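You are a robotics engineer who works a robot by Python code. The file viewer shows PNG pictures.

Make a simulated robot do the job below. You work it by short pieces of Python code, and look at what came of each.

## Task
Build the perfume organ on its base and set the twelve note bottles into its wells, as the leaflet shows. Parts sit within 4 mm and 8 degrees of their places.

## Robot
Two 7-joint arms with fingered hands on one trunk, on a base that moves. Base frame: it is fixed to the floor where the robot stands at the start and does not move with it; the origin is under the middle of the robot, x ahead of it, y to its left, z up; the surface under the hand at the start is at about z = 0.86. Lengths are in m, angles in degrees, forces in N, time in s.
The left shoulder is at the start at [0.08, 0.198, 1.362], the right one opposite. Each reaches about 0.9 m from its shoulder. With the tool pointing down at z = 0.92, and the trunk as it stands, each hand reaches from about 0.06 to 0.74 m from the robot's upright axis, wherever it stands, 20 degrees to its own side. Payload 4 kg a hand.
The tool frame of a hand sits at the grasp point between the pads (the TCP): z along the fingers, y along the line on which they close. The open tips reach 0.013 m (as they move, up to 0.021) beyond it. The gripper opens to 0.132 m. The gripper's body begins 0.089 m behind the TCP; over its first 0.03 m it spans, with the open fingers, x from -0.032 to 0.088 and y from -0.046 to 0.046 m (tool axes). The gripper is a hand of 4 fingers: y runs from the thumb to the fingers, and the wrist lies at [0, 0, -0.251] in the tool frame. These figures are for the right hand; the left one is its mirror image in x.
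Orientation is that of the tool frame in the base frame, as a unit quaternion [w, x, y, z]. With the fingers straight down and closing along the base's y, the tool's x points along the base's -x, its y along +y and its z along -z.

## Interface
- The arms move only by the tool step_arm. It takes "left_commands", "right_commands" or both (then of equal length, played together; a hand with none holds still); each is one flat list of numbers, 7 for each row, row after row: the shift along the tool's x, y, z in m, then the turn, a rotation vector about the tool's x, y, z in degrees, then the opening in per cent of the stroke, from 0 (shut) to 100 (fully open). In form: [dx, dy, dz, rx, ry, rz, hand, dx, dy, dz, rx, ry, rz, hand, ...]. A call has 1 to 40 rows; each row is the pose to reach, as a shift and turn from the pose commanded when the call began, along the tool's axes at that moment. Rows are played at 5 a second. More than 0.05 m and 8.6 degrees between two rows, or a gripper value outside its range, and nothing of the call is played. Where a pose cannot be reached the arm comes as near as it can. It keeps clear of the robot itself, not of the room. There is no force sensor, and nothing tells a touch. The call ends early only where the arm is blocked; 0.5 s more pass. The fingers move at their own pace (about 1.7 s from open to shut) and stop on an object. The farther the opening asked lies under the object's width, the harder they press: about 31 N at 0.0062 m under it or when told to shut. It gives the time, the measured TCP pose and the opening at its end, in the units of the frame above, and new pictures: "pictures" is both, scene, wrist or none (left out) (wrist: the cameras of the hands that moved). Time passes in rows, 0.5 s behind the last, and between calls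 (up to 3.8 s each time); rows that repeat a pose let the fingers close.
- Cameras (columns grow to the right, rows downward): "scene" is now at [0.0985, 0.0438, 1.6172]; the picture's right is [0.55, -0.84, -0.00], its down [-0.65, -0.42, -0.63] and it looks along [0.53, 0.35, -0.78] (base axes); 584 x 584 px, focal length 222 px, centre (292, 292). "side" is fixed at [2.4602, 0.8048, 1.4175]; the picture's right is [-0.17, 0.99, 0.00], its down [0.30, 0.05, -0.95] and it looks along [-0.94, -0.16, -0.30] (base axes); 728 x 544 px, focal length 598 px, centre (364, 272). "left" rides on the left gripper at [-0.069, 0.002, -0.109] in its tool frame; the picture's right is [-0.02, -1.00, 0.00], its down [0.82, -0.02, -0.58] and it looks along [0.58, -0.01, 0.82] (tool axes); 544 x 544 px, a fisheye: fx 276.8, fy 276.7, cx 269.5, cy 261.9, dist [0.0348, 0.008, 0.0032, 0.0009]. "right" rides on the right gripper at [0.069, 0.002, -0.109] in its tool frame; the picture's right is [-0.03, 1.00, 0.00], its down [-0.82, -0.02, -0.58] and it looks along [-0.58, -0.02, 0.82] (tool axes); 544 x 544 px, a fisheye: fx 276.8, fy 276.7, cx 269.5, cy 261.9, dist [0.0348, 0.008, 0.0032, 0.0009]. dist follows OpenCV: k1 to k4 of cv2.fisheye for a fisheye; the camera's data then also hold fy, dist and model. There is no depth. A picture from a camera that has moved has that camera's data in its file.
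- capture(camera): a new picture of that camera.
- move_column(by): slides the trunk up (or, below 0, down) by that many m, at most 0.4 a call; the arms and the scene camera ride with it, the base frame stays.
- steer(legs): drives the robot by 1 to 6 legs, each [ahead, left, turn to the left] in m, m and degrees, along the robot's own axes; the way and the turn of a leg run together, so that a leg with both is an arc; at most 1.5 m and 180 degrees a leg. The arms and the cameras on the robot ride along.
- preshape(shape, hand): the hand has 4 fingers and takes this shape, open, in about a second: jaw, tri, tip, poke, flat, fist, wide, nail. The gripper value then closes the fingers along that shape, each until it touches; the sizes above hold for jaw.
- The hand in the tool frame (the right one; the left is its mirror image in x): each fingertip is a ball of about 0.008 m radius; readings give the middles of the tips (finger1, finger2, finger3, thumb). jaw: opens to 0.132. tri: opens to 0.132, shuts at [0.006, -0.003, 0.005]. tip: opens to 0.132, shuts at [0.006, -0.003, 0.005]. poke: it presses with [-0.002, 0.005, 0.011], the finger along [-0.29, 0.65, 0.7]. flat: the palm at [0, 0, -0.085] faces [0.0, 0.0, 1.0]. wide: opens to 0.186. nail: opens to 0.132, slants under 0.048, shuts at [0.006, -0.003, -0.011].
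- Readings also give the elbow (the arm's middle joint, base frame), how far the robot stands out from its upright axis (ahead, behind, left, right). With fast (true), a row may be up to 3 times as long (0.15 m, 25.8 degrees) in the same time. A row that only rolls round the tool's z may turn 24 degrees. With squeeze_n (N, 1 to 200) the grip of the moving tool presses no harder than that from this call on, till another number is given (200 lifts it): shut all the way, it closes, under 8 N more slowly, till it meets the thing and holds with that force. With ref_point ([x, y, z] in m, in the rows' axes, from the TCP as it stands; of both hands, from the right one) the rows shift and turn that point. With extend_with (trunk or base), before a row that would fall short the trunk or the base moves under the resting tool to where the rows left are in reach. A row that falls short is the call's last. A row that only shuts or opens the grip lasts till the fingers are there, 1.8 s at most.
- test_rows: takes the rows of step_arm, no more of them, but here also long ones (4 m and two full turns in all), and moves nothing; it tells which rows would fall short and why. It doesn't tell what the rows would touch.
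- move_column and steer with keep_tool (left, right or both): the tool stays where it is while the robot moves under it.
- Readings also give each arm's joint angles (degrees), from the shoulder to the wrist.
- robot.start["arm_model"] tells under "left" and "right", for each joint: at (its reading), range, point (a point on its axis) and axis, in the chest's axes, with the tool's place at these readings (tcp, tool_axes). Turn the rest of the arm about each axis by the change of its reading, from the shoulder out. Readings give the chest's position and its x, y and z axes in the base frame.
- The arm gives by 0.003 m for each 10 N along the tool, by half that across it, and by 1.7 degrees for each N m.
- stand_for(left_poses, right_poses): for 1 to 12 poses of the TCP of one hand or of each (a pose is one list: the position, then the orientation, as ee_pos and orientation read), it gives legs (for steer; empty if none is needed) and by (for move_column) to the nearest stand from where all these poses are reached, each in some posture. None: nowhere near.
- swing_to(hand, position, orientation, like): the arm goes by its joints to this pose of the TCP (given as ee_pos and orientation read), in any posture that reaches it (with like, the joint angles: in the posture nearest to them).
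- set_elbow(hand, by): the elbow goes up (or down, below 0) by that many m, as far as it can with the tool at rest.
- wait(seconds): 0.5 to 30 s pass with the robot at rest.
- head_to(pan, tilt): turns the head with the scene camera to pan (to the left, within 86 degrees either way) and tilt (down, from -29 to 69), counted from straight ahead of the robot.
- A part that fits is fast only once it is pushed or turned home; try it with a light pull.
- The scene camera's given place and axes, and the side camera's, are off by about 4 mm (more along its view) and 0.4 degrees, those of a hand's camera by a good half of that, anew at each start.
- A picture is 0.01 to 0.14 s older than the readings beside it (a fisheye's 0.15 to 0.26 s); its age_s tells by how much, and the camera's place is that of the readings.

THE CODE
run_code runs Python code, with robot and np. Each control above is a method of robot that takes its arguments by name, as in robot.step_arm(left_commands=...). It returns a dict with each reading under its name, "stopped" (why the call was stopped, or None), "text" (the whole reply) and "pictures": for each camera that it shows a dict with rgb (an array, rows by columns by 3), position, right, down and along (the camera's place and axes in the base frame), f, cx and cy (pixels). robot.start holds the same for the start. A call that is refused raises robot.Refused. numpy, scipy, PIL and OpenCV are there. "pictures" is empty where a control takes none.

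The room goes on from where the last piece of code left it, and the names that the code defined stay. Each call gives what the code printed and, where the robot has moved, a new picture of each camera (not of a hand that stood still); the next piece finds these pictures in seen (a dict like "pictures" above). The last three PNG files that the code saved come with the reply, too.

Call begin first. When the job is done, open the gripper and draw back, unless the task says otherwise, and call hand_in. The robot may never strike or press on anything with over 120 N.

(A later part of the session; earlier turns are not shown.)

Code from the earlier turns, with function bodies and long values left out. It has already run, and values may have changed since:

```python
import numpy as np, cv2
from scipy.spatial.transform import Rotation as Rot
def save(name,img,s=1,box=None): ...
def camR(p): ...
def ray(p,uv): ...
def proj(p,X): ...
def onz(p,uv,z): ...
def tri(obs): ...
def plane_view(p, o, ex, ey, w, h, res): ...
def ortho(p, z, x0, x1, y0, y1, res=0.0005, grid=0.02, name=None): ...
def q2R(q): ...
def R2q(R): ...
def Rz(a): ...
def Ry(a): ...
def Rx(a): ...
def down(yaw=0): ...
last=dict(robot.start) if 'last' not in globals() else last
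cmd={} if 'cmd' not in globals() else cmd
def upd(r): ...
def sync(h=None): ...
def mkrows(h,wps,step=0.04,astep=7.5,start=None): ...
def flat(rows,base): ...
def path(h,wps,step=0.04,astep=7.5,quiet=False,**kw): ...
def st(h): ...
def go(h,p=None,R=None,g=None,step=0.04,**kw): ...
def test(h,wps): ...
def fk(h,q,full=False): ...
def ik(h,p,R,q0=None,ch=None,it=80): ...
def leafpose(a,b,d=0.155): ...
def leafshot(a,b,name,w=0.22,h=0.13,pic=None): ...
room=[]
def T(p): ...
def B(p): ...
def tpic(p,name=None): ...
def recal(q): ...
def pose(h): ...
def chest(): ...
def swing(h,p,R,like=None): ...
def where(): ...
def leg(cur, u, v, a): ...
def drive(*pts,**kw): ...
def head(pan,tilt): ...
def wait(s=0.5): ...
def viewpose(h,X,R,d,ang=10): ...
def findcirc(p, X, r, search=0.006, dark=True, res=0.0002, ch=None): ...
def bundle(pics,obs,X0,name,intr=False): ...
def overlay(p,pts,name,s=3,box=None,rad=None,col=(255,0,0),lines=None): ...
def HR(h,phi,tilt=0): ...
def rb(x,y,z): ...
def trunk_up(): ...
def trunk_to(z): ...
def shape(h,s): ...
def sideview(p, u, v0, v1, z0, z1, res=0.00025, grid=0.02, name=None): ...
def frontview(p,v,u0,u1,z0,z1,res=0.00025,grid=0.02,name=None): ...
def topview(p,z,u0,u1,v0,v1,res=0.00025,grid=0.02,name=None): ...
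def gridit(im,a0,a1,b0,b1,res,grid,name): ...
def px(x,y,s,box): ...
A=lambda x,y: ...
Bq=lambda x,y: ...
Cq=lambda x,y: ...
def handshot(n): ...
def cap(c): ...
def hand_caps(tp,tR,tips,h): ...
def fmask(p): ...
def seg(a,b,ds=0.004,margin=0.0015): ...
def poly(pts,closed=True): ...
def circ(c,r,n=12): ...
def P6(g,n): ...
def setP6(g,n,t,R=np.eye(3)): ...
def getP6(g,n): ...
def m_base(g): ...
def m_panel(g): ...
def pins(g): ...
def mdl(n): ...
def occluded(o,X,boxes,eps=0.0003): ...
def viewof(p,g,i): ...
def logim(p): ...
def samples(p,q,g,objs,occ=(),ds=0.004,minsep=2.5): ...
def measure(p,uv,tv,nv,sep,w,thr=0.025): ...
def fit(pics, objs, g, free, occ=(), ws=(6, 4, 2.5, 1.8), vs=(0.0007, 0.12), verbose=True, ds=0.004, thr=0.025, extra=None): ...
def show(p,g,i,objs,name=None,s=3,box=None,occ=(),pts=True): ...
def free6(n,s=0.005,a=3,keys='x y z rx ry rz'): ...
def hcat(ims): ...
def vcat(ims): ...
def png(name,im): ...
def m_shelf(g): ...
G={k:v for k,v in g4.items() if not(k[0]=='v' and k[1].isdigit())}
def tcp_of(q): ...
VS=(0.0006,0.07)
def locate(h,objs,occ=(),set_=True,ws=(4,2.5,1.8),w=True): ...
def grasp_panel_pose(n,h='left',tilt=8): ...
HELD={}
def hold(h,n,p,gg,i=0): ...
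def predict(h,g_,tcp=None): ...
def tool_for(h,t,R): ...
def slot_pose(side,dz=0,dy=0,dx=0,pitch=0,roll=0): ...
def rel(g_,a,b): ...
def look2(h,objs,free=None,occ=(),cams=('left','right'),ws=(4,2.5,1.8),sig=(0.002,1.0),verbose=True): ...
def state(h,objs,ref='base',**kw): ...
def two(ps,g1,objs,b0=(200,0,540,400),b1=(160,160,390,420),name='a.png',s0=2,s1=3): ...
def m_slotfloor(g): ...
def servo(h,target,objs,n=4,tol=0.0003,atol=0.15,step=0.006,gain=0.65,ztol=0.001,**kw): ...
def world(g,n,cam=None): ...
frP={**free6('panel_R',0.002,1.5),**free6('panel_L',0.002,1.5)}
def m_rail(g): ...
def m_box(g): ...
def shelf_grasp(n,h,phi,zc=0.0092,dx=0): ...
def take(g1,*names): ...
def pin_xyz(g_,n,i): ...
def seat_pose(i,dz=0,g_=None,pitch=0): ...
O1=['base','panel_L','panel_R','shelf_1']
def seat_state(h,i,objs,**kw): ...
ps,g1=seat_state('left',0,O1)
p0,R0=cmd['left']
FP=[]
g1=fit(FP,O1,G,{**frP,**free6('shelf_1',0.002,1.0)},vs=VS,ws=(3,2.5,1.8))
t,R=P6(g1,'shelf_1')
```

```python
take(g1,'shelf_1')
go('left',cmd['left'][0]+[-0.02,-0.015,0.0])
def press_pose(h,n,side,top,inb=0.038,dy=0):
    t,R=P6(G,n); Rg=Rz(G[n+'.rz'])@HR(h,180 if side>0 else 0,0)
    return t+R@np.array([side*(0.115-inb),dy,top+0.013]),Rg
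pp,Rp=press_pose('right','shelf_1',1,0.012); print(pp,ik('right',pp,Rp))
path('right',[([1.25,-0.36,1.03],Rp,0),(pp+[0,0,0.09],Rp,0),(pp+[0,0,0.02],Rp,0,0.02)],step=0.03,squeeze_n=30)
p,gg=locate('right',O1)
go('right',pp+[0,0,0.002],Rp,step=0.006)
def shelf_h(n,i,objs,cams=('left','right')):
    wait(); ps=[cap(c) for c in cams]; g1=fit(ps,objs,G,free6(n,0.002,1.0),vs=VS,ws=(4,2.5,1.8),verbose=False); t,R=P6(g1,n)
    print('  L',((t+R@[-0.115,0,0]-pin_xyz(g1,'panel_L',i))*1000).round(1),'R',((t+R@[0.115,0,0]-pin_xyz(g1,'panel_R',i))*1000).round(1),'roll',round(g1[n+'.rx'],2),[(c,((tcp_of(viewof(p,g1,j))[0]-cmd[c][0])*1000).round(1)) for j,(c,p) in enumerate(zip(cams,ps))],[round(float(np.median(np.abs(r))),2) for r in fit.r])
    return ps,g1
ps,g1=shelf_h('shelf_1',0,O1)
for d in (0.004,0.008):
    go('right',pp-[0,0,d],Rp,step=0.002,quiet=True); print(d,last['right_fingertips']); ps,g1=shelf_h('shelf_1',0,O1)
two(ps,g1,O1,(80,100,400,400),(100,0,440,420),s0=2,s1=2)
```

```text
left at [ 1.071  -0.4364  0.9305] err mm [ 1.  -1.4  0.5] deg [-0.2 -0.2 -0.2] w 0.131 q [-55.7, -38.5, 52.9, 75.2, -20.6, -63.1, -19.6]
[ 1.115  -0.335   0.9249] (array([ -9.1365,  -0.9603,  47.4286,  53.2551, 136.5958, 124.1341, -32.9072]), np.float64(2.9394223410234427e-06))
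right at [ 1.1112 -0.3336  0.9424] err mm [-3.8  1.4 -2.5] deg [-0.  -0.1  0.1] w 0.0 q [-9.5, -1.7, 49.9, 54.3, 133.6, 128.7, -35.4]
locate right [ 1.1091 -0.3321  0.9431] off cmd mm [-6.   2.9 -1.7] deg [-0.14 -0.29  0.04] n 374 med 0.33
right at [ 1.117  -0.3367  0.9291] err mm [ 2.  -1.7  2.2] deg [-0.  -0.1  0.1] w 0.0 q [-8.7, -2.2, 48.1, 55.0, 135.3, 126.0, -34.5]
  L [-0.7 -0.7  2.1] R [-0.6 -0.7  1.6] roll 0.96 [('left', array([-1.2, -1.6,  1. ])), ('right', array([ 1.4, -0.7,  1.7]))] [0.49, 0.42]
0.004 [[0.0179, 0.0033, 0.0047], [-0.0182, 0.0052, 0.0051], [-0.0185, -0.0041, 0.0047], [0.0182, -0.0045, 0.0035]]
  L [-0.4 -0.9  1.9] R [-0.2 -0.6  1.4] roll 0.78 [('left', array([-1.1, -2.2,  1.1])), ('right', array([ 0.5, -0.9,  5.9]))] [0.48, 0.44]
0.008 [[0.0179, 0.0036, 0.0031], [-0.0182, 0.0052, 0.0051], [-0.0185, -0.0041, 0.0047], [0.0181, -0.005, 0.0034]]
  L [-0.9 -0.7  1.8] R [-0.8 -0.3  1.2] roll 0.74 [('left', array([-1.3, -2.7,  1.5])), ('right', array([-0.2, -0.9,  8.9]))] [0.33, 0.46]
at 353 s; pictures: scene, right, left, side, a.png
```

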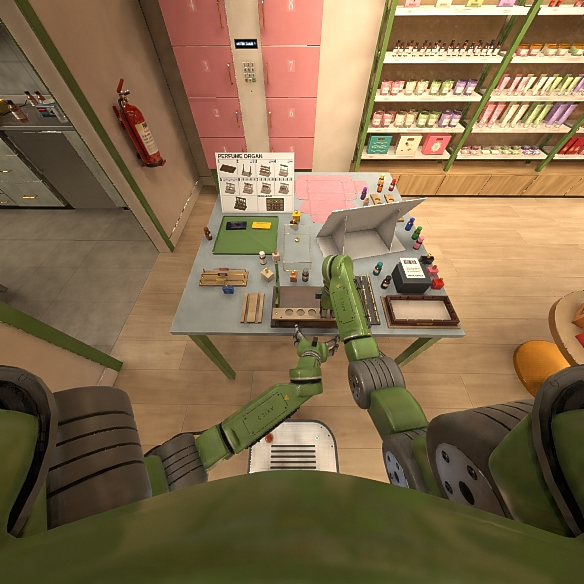

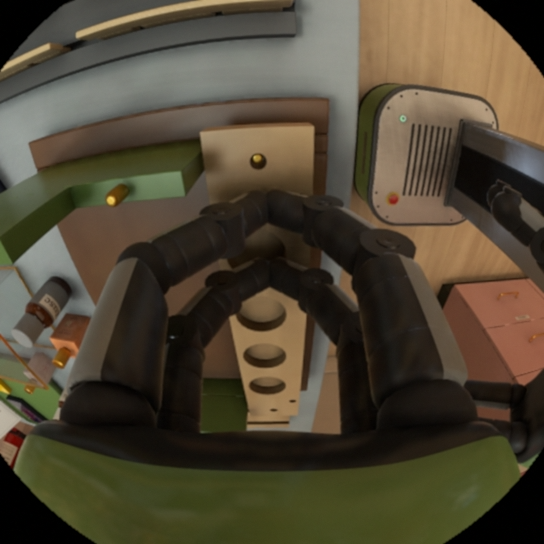

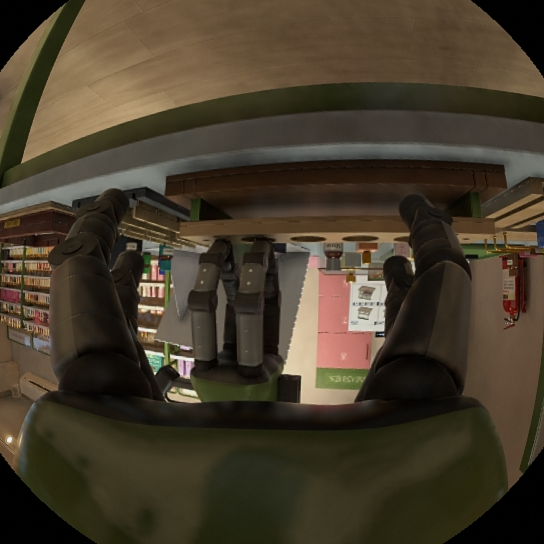

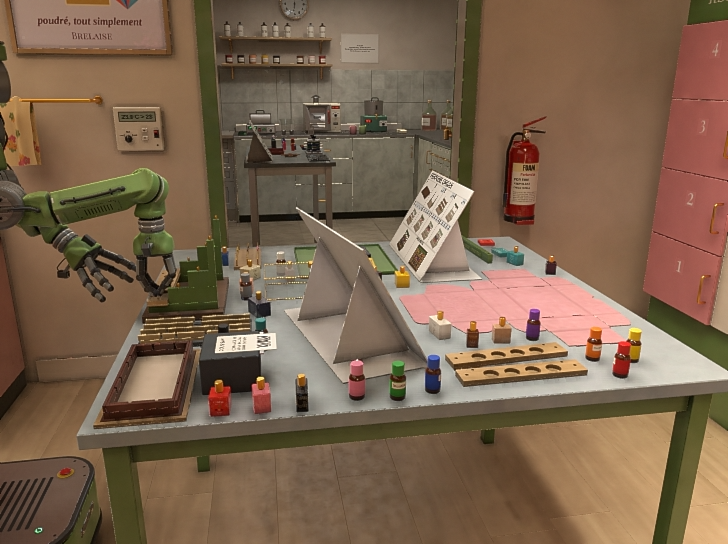

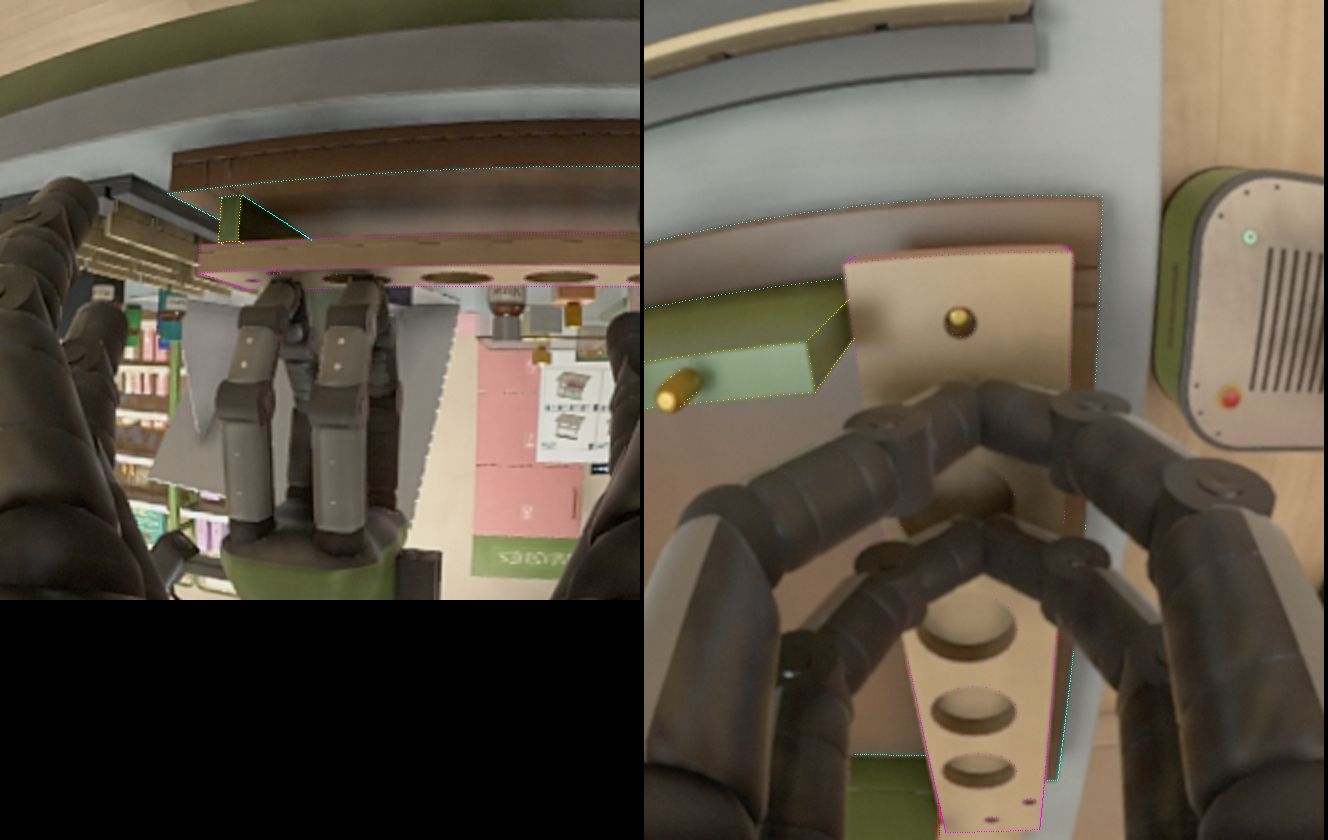

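```python
def prof(p,c0,c1,r0,r1): return p['rgb'][r0:r1,c0:c1].astype(float).mean(1)
A0=cap('left')
go('right',pp-[0,0,0.012],Rp,step=0.002,quiet=True); wait(); A1=cap('left'); print(last['right_fingertips'],pose('right')[0]-cmd['right'][0])
go('right',pp+[0,0,0.012],Rp,step=0.004,quiet=True); wait(); A2=cap('left')
for A in (A0,A1,A2):
    g_=np.log(prof(A,215,235,180,245)[:,0]+10); d=np.diff(g_); 
    pk=[i for i in range(1,len(d)-1) if abs(d[i])>0.06 and abs(d[i])>=abs(d[i-1]) and abs(d[i])>abs(d[i+1])]
    print([(round(180+i+0.5*(abs(d[i-1])-abs(d[i+1]))/(abs(d[i-1])-2*abs(d[i])+abs(d[i+1])),2),round(d[i],2)) for i in pk])
png('a.png',hcat([(255*(cv2.resize(A['rgb'][165:260,160:245],None,fx=5,fy=5,interpolation=cv2.INTER_CUBIC)/255.)**0.55).astype(np.uint8) for A in (A0,A1,A2)]))
path('right',[(pp+[0,0,0.10],Rp),([1.27,-0.38,1.04],Rp),([1.36,-0.45,1.02],HR('right',120,5))],step=0.03)
```

```text
[[0.0179, 0.0036, 0.0031], [-0.0182, 0.0052, 0.0051], [-0.0185, -0.0041, 0.0047], [0.0178, -0.0039, 0.0037]] [ 0.0018 -0.0022  0.0129]
[(np.float64(187.96), np.float64(0.08)), (np.float64(196.73), np.float64(-0.09)), (np.float64(218.64), np.float64(0.49)), (np.float64(234.55), np.float64(-0.28)), (np.float64(238.7), np.float64(-0.18)), (np.float64(240.75), np.float64(0.12))]
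[(np.float64(188.02), np.float64(0.09)), (np.float64(195.4), np.float64(-0.07)), (np.float64(197.6), np.float64(-0.08)), (np.float64(218.05), np.float64(0.52)), (np.float64(233.93), np.float64(-0.34)), (np.float64(238.02), np.float64(-0.2)), (np.float64(241.02), np.float64(0.1))]
[(np.float64(188.07), np.float64(0.07)), (np.float64(197.09), np.float64(-0.08)), (np.float64(215.7), np.float64(-0.09)), (np.float64(218.94), np.float64(0.69)), (np.float64(235.02), np.float64(-0.12))]
right at [ 1.3645 -0.4512  1.0223] err mm [ 4.5 -1.2  2.3] deg [0.1 0.1 0.2] w 0.0 q [31.8, -25.7, 69.8, 72.1, 123.0, 150.1, -31.5]
at 360 s; pictures: scene, right, side, a.png
```

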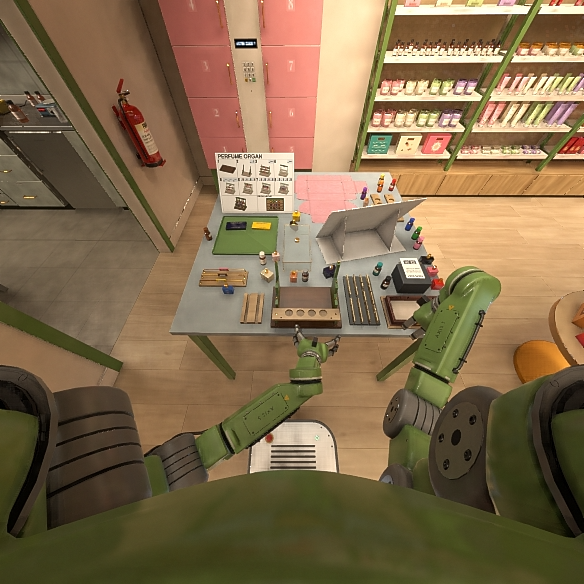

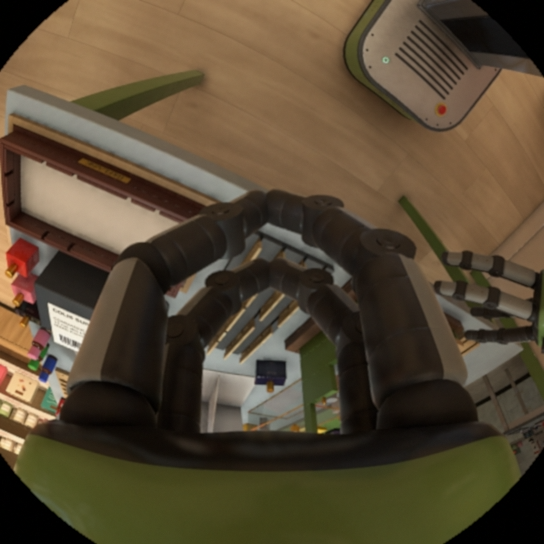

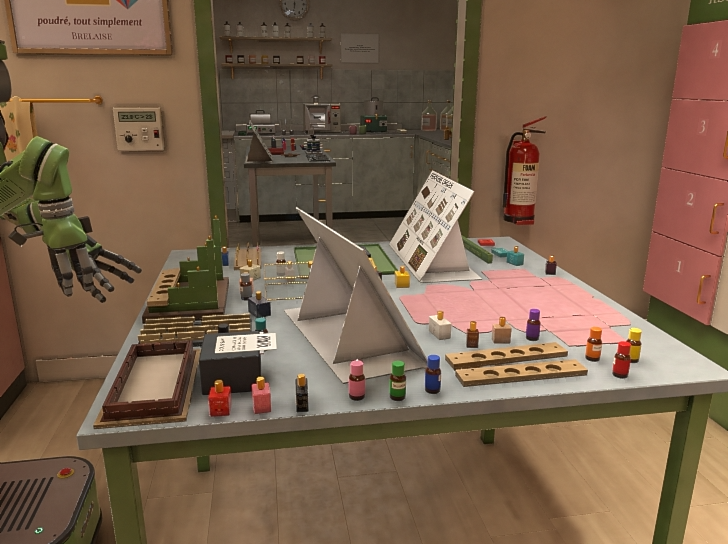

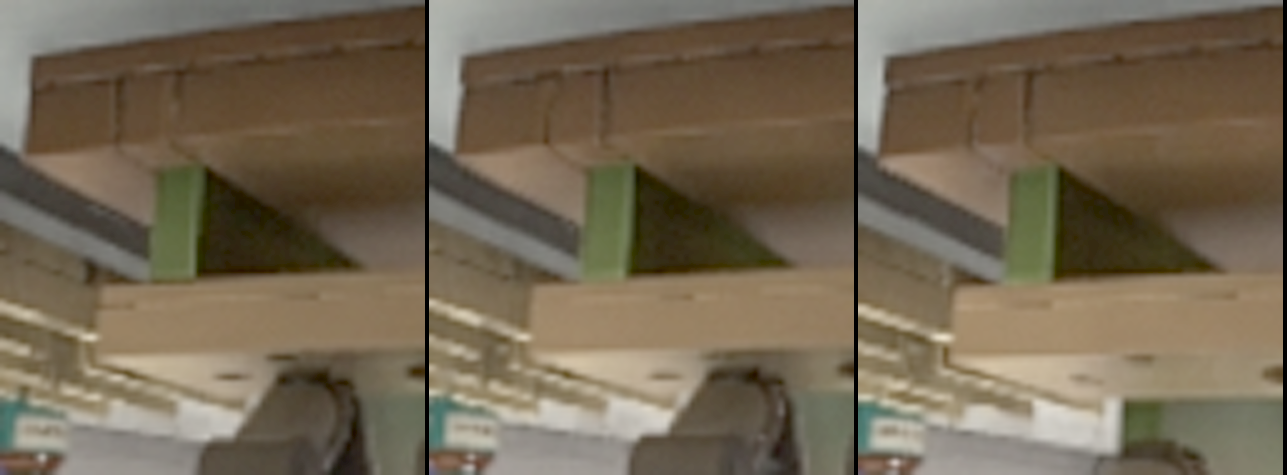

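```python
go('right',[1.42,-0.48,1.02],HR('right',90,0),g=100)
Rh=HR('left',80,85); ph=np.array([1.145,-0.375,0.962])
print(ik('left',ph,Rh))
test('left',[([1.10,-0.42,0.97],HR('left',80,65)),(ph,Rh)])
```

```text
right at [ 1.4214 -0.4823  1.022 ] err mm [ 1.4 -2.3  2. ] deg [0.1 0.2 0. ] w 0.1316 q [38.9, -23.3, 71.6, 65.2, 118.4, 150.0, -10.4]
(array([-63.0143,  -5.5323,  21.7729,  57.3496, -79.4519, -61.9465,  33.6226]), np.float64(3.0378072051394425e-06))
every row is in reach
left fingertips at the last pose, as now bent (base frame): [[1.277, 0.054, 0.944], [1.277, 0.057, 0.98], [1.131, 0.031, 0.979], [1.132, 0.028, 0.944]]
at 362 s; pictures: scene, right, side
```

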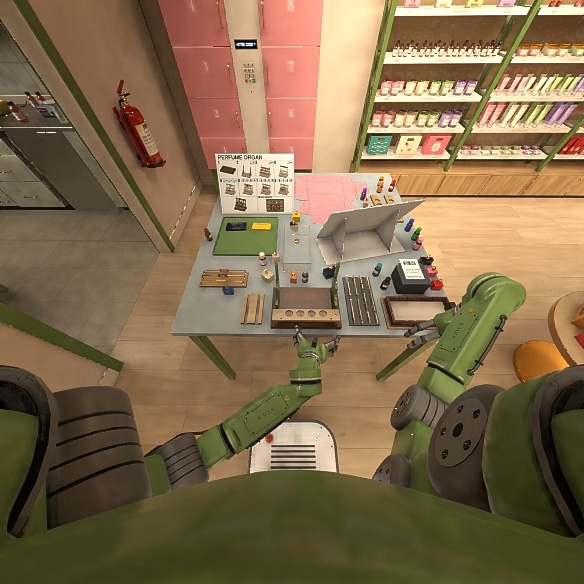

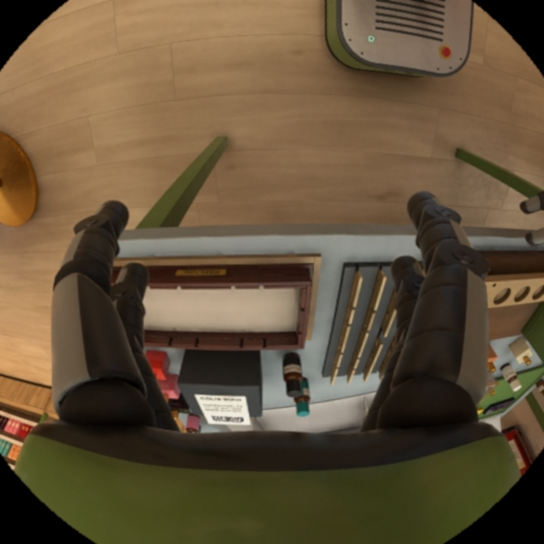

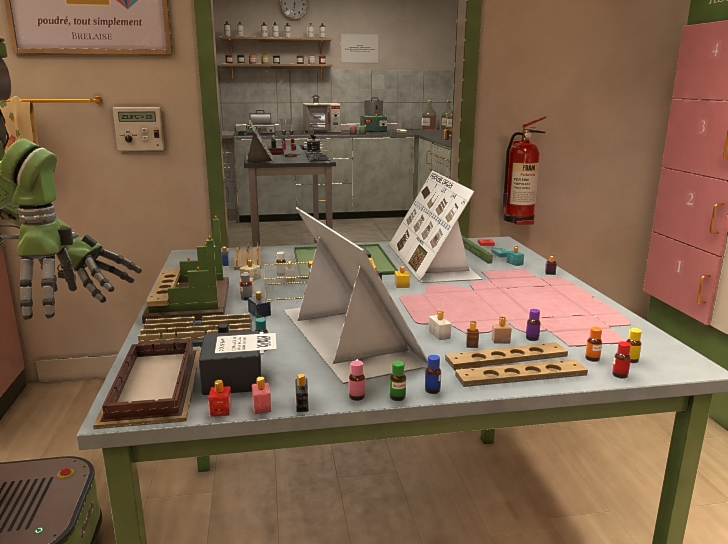

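```python
path('left',[([1.10,-0.42,0.97],HR('left',80,65)),(ph,Rh)],step=0.025)
wait(); p=cap('left'); print(p['position'])
g1=fit([p],O1,G,free6('shelf_1',0.002,1.0,'x y z rx ry'),vs=VS,ws=(4,2.5,1.8))
im=frontview(p,-0.3585,1.11,1.19,0.855,0.935,0.0001,0.005)
png('a.png',hcat([(255*(im/255.)**0.6).astype(np.uint8),show(p,g1,0,O1,None,4,(180,40,330,240))]))
path('left',[([1.10,-0.42,0.97],HR('left',80,65)),([1.0,-0.44,1.0],HR('left',90,20))],step=0.025)
```

```text
left at [ 1.145  -0.3794  0.965 ] err mm [-0.  -4.4  3. ] deg [-0.2  0.   0.1] w 0.131 q [-64.0, -7.1, 24.1, 56.8, -78.7, -63.1, 33.6]
[ 1.1229 -0.4914  0.9066]
n [367] med|r| [0.31]
shelf_1.x 1036.2(0.6)  shelf_1.y -336.2(1.3)  shelf_1.z 899.3(0.4)  shelf_1.rx 0.72(0.98)  shelf_1.ry 0.25(0.11)
left at [ 0.9997 -0.4421  1.0012] err mm [-0.3 -2.1  1.2] deg [ 0.  -0.4 -0.4] w 0.131 q [-39.6, -37.4, 72.5, 73.6, 25.1, -113.2, -16.0]
at 367 s; pictures: scene, left, side, a.png
```

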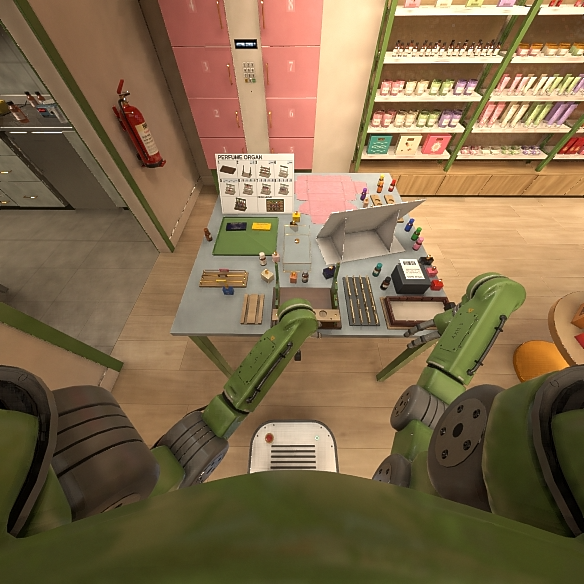

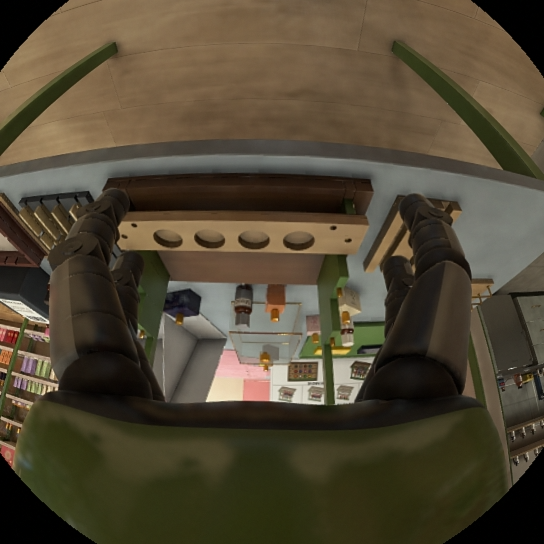

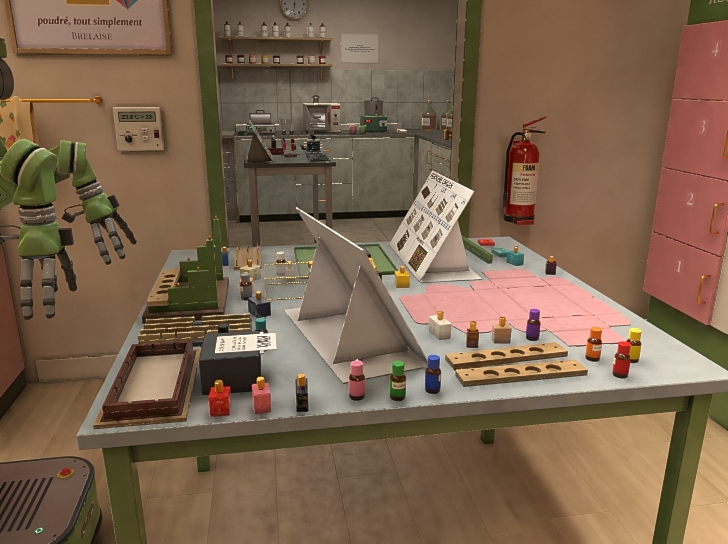

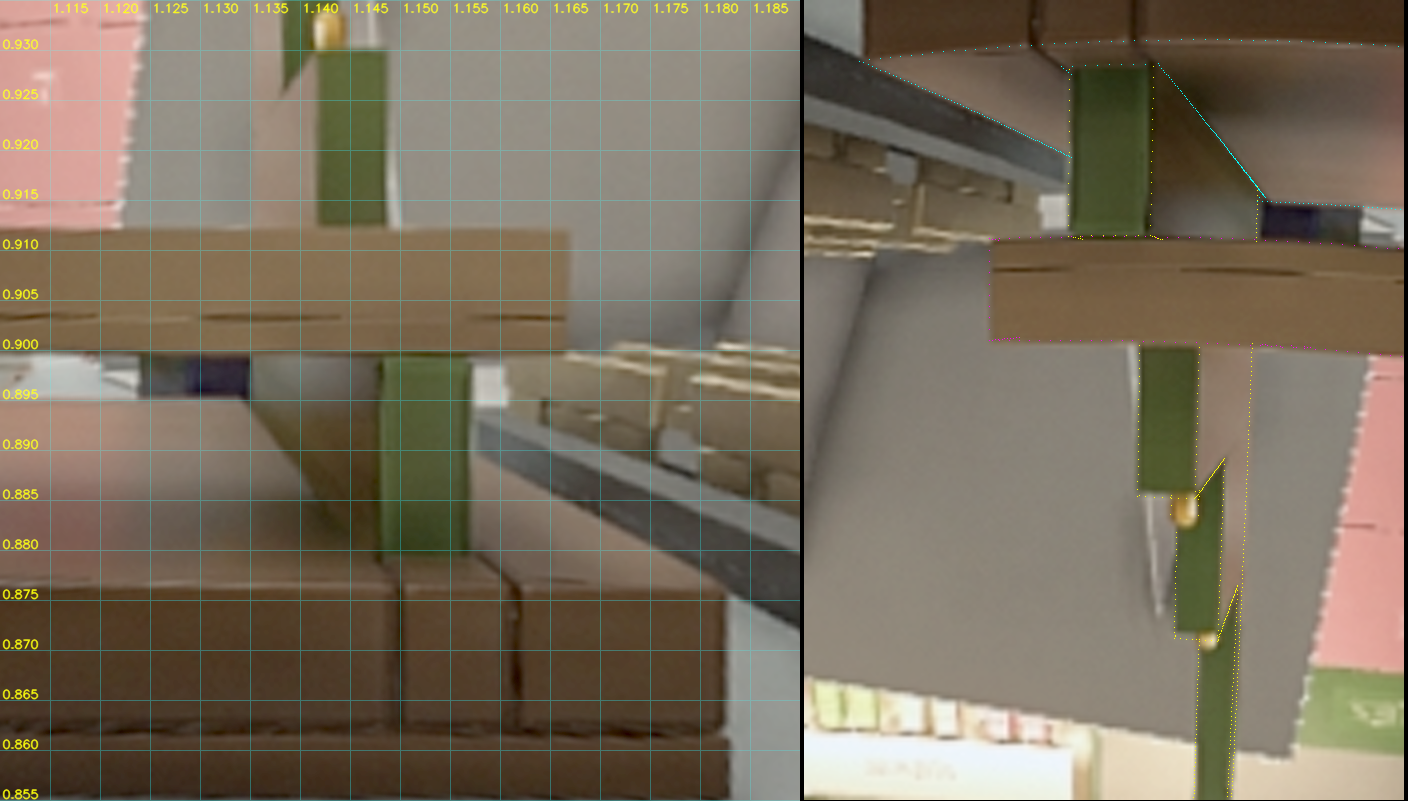

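```python
def tuck(z=1.04):
    a=where()[2]
    for h,s in(('left',1),('right',-1)):
        go(h,rb(0.44,s*0.22,z),HR(h,a+s*10,0),quiet=True)
    trunk_up()
go('left',[0.90,-0.43,1.03],HR('left',95,5),quiet=True)
drive((0.99,-0.90,90))
tuck()
p=head(-75,45); save('a.png',p,1.7); HD=p
s2=cap('side')
for n,uv in dict(pink=(357,398),green=(398,398),blue=(433,391),purple=(533,338),orange=(593,359),red=(621,376),yellow=(634,360)).items(): print(n,onz(s2,uv,0.86).round(3))
topview(s2,0.872,1.25,1.72,0.0,0.85,0.0007,0.05,'b.png');
```

```text
robot [ 0.987 -0.895 89.8  ] out [0.457, 0.275, 0.3, 0.517]
pink [1.615 0.078 0.86 ]
green [1.629 0.152 0.86 ]
blue [1.615 0.224 0.86 ]
purple [1.418 0.519 0.86 ]
orange [1.542 0.596 0.86 ]
red [1.623 0.61  0.86 ]
yellow [1.562 0.678 0.86 ]
at 376 s; pictures: scene, right, left, side, a.png, b.png
```

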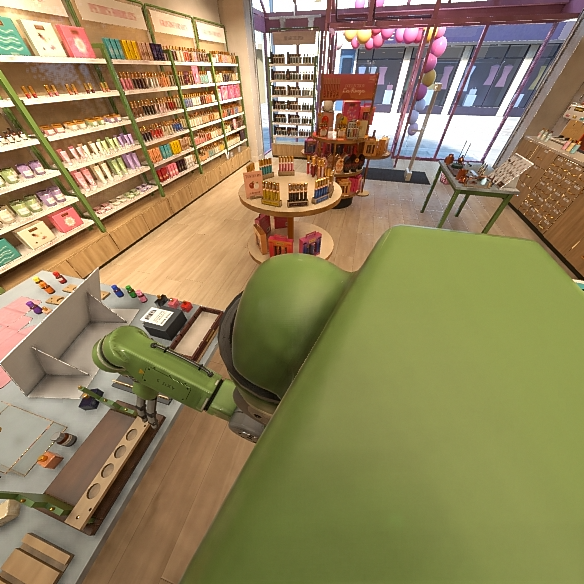

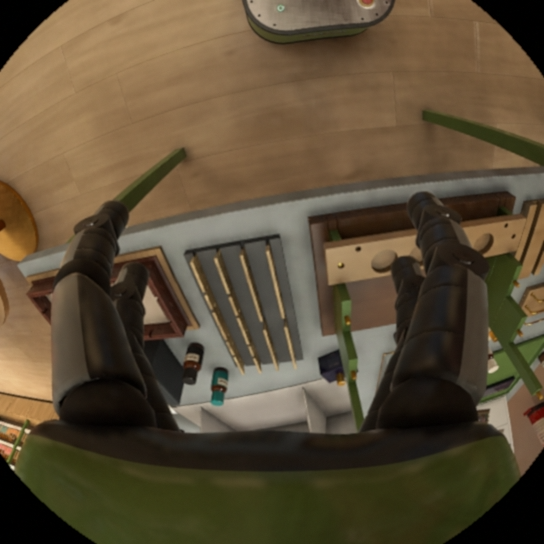

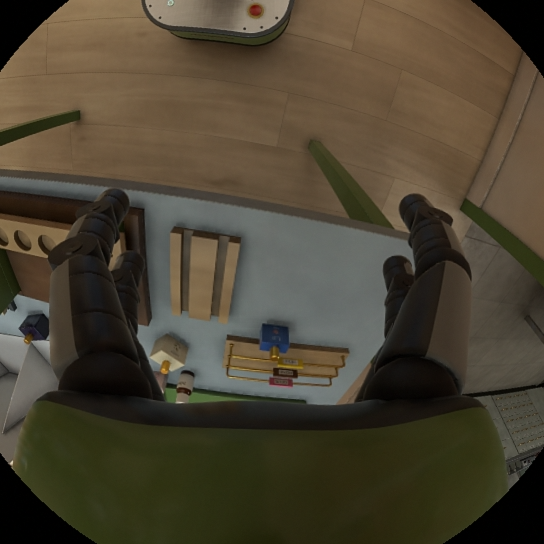

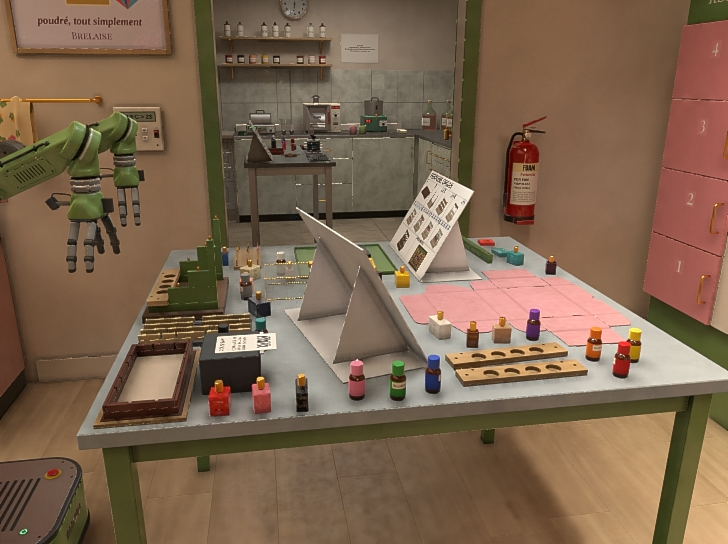

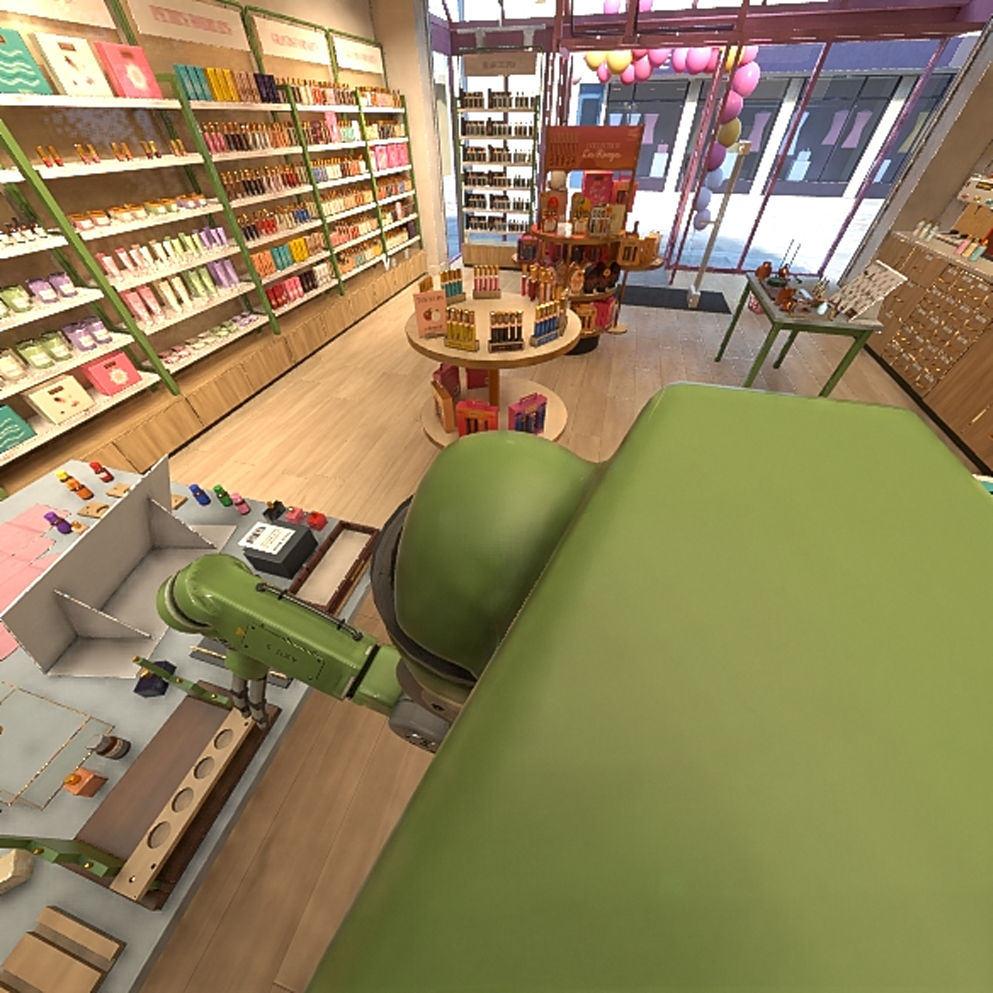

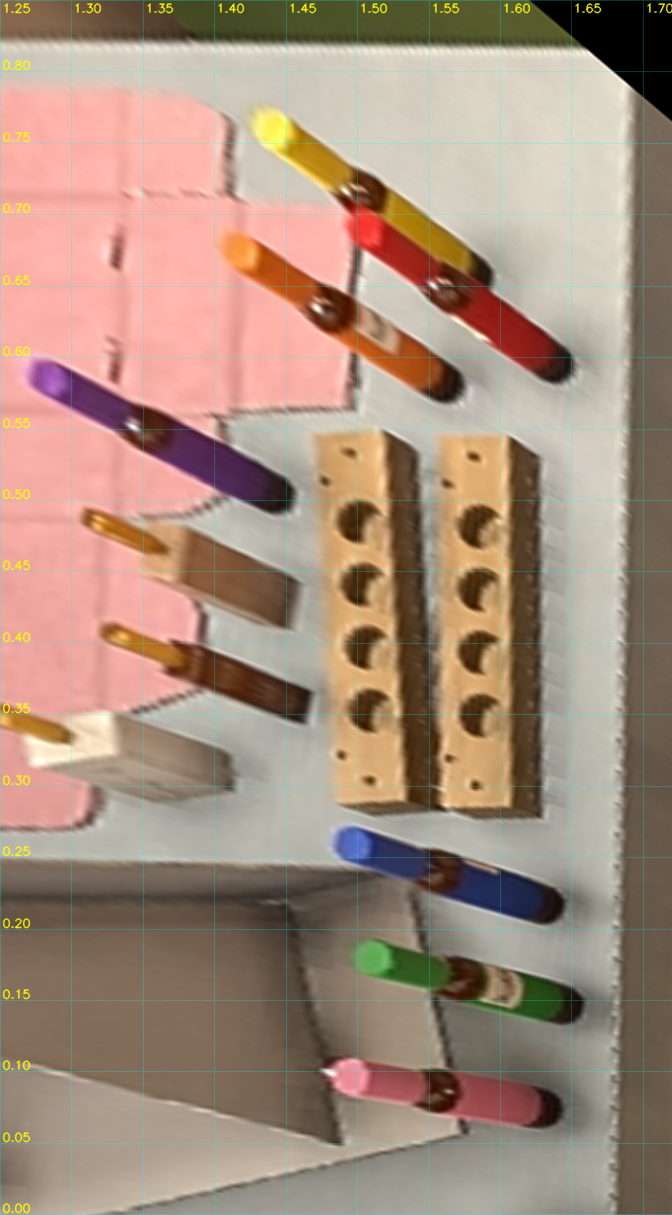

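```python
r1=tpic(room[1],'scene')
print(tri([(r1,np.array((388,335))/1.6),(HD,np.array((405,325))/1.7)]),tri([(r1,np.array((502,333))/1.6),(HD,np.array((581,328))/1.7)]))
for z in(0.8,0.9,1.0): print(z,onz(r1,np.array((445,350))/1.6,z),onz(HD,np.array((495,360))/1.7,z))
drive((1.45,-0.88,90),(2.02,-0.80,125))
p=head(-60,50); save('a.png',p,1.7); print(onz(p,(292,292),0))
ortho(p,0.0,1.2,3.6,-1.6,1.2,0.003,0.2,'b.png');
```

```text
(array([2.7703, 0.0687, 1.0076]), [1.9, 2.7]) (array([ 2.8618, -0.7741,  1.0007]), [1.8, 3.0])
0.8 [ 3.1013 -0.3644  0.8   ] [ 2.9066 -0.35    0.8   ]
0.9 [ 2.7726 -0.3271  0.9   ] [ 2.7011 -0.4052  0.9   ]
1.0 [ 2.4439 -0.2897  1.    ] [ 2.4956 -0.4603  1.    ]
robot [ 1.462 -0.883 89.8  ] out [0.506, 0.275, 0.306, 0.308]
robot [  2.023  -0.803 125.1  ] out [0.506, 0.275, 0.308, 0.306]
[2.6391 0.5748 0.    ]
at 384 s; pictures: scene, right, left, side, a.png, b.png
```

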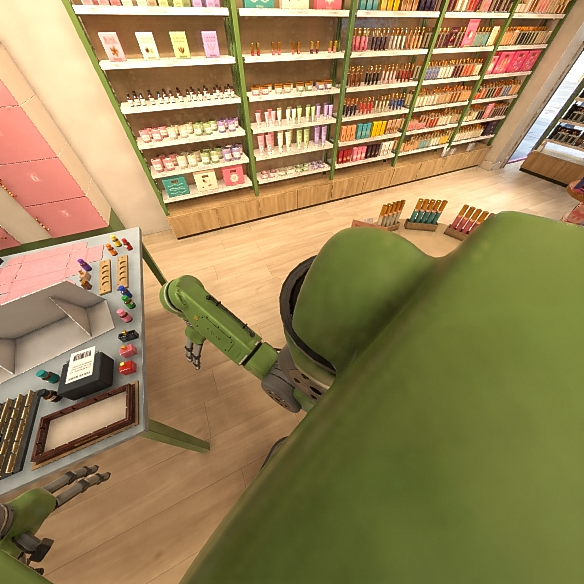

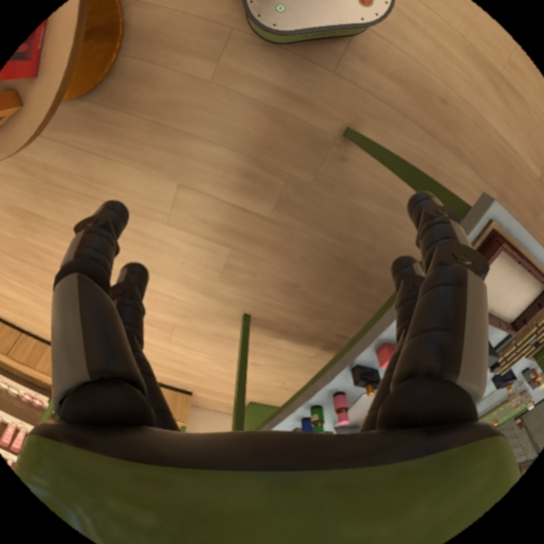

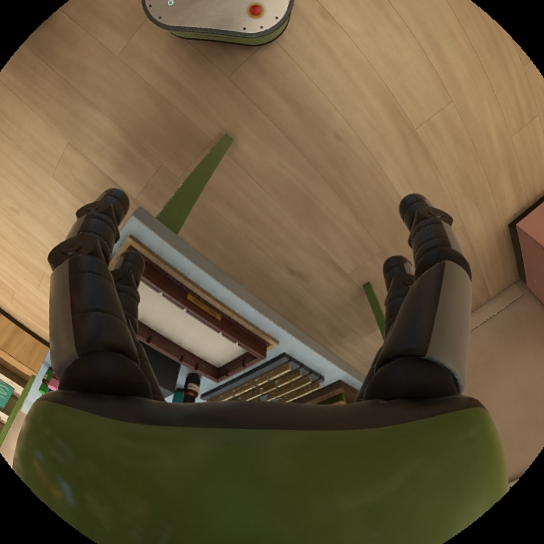

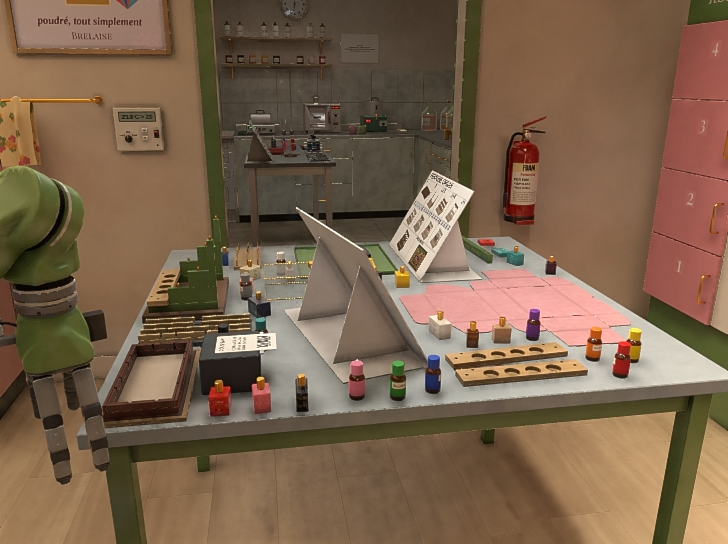

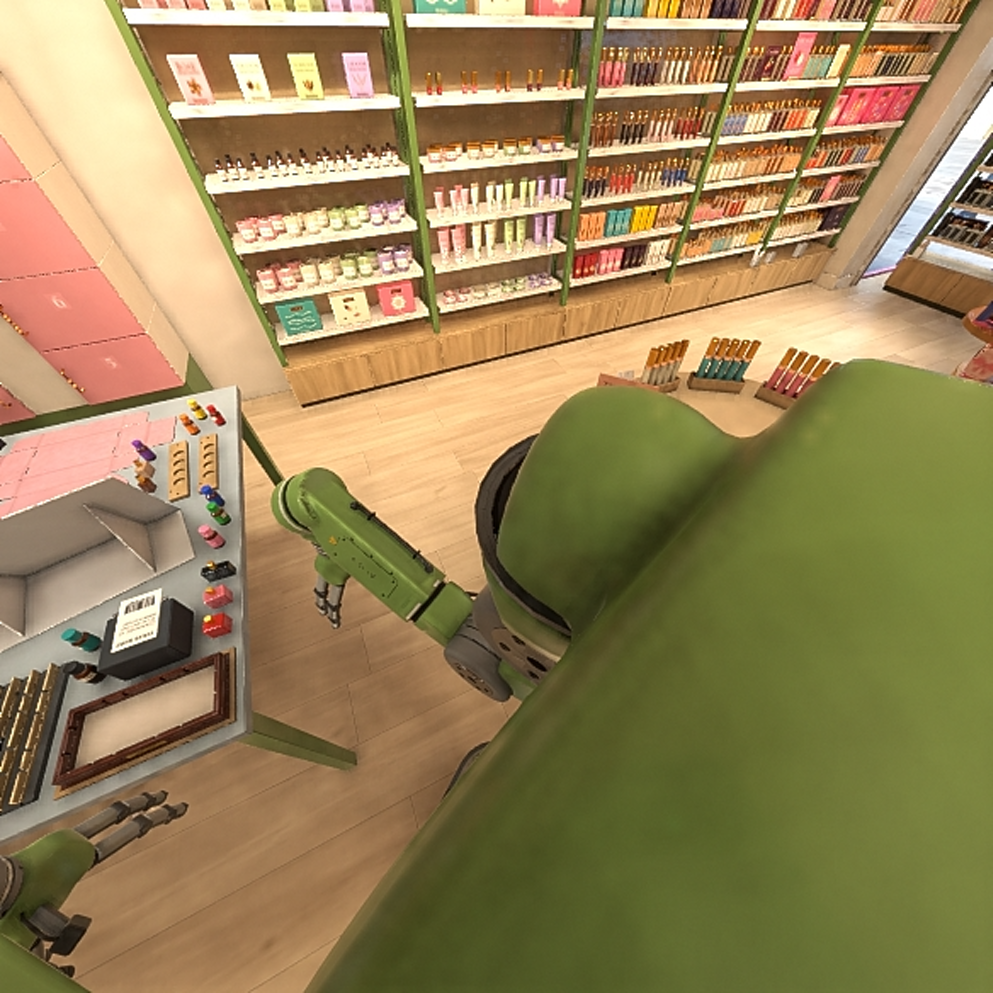

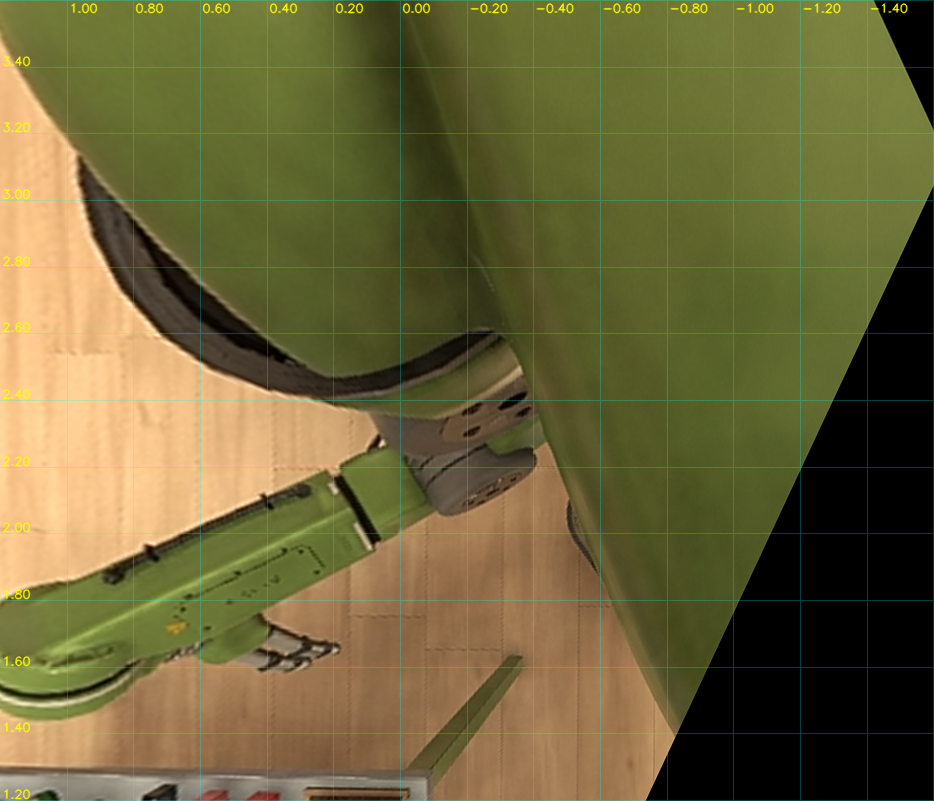

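```python
p0,R0=cmd['right']; print(p0)
D=[]
go('right',p0+[0.02,0.04,0.02],HR('right',50,25)); wait(); D.append(cap('right'))
go('right',p0+[0.02,0.2,0.04],HR('right',40,30)); wait(); D.append(cap('right'))
go('right',p0,R0)
png('a.png',hcat([cv2.resize(d['rgb'][:430],None,fx=1.3,fy=1.3) for d in D]))
```

```text
[ 1.9487 -0.308   1.0396]
right at [ 1.9688 -0.2689  1.0586] err mm [ 0.1 -0.9 -1. ] deg [-0.3  0.   0.2] w 0.1316 q [-6.3, -18.9, 57.9, 80.8, 91.8, 149.4, 97.5]
right at [ 1.9668 -0.1068  1.0801] err mm [-1.9  1.1  0.5] deg [-0.4  0.2 -0.1] w 0.1316 q [3.1, 19.9, 36.2, 57.2, 98.7, 135.3, 110.6]
right at [ 1.9474 -0.3069  1.0425] err mm [-1.3  1.1  2.9] deg [ 0.1 -0.1  0.1] w 0.1316 q [3.5, -27.4, 77.4, 63.8, 117.5, 150.4, 34.0]
at 392 s; pictures: scene, side, a.png
```

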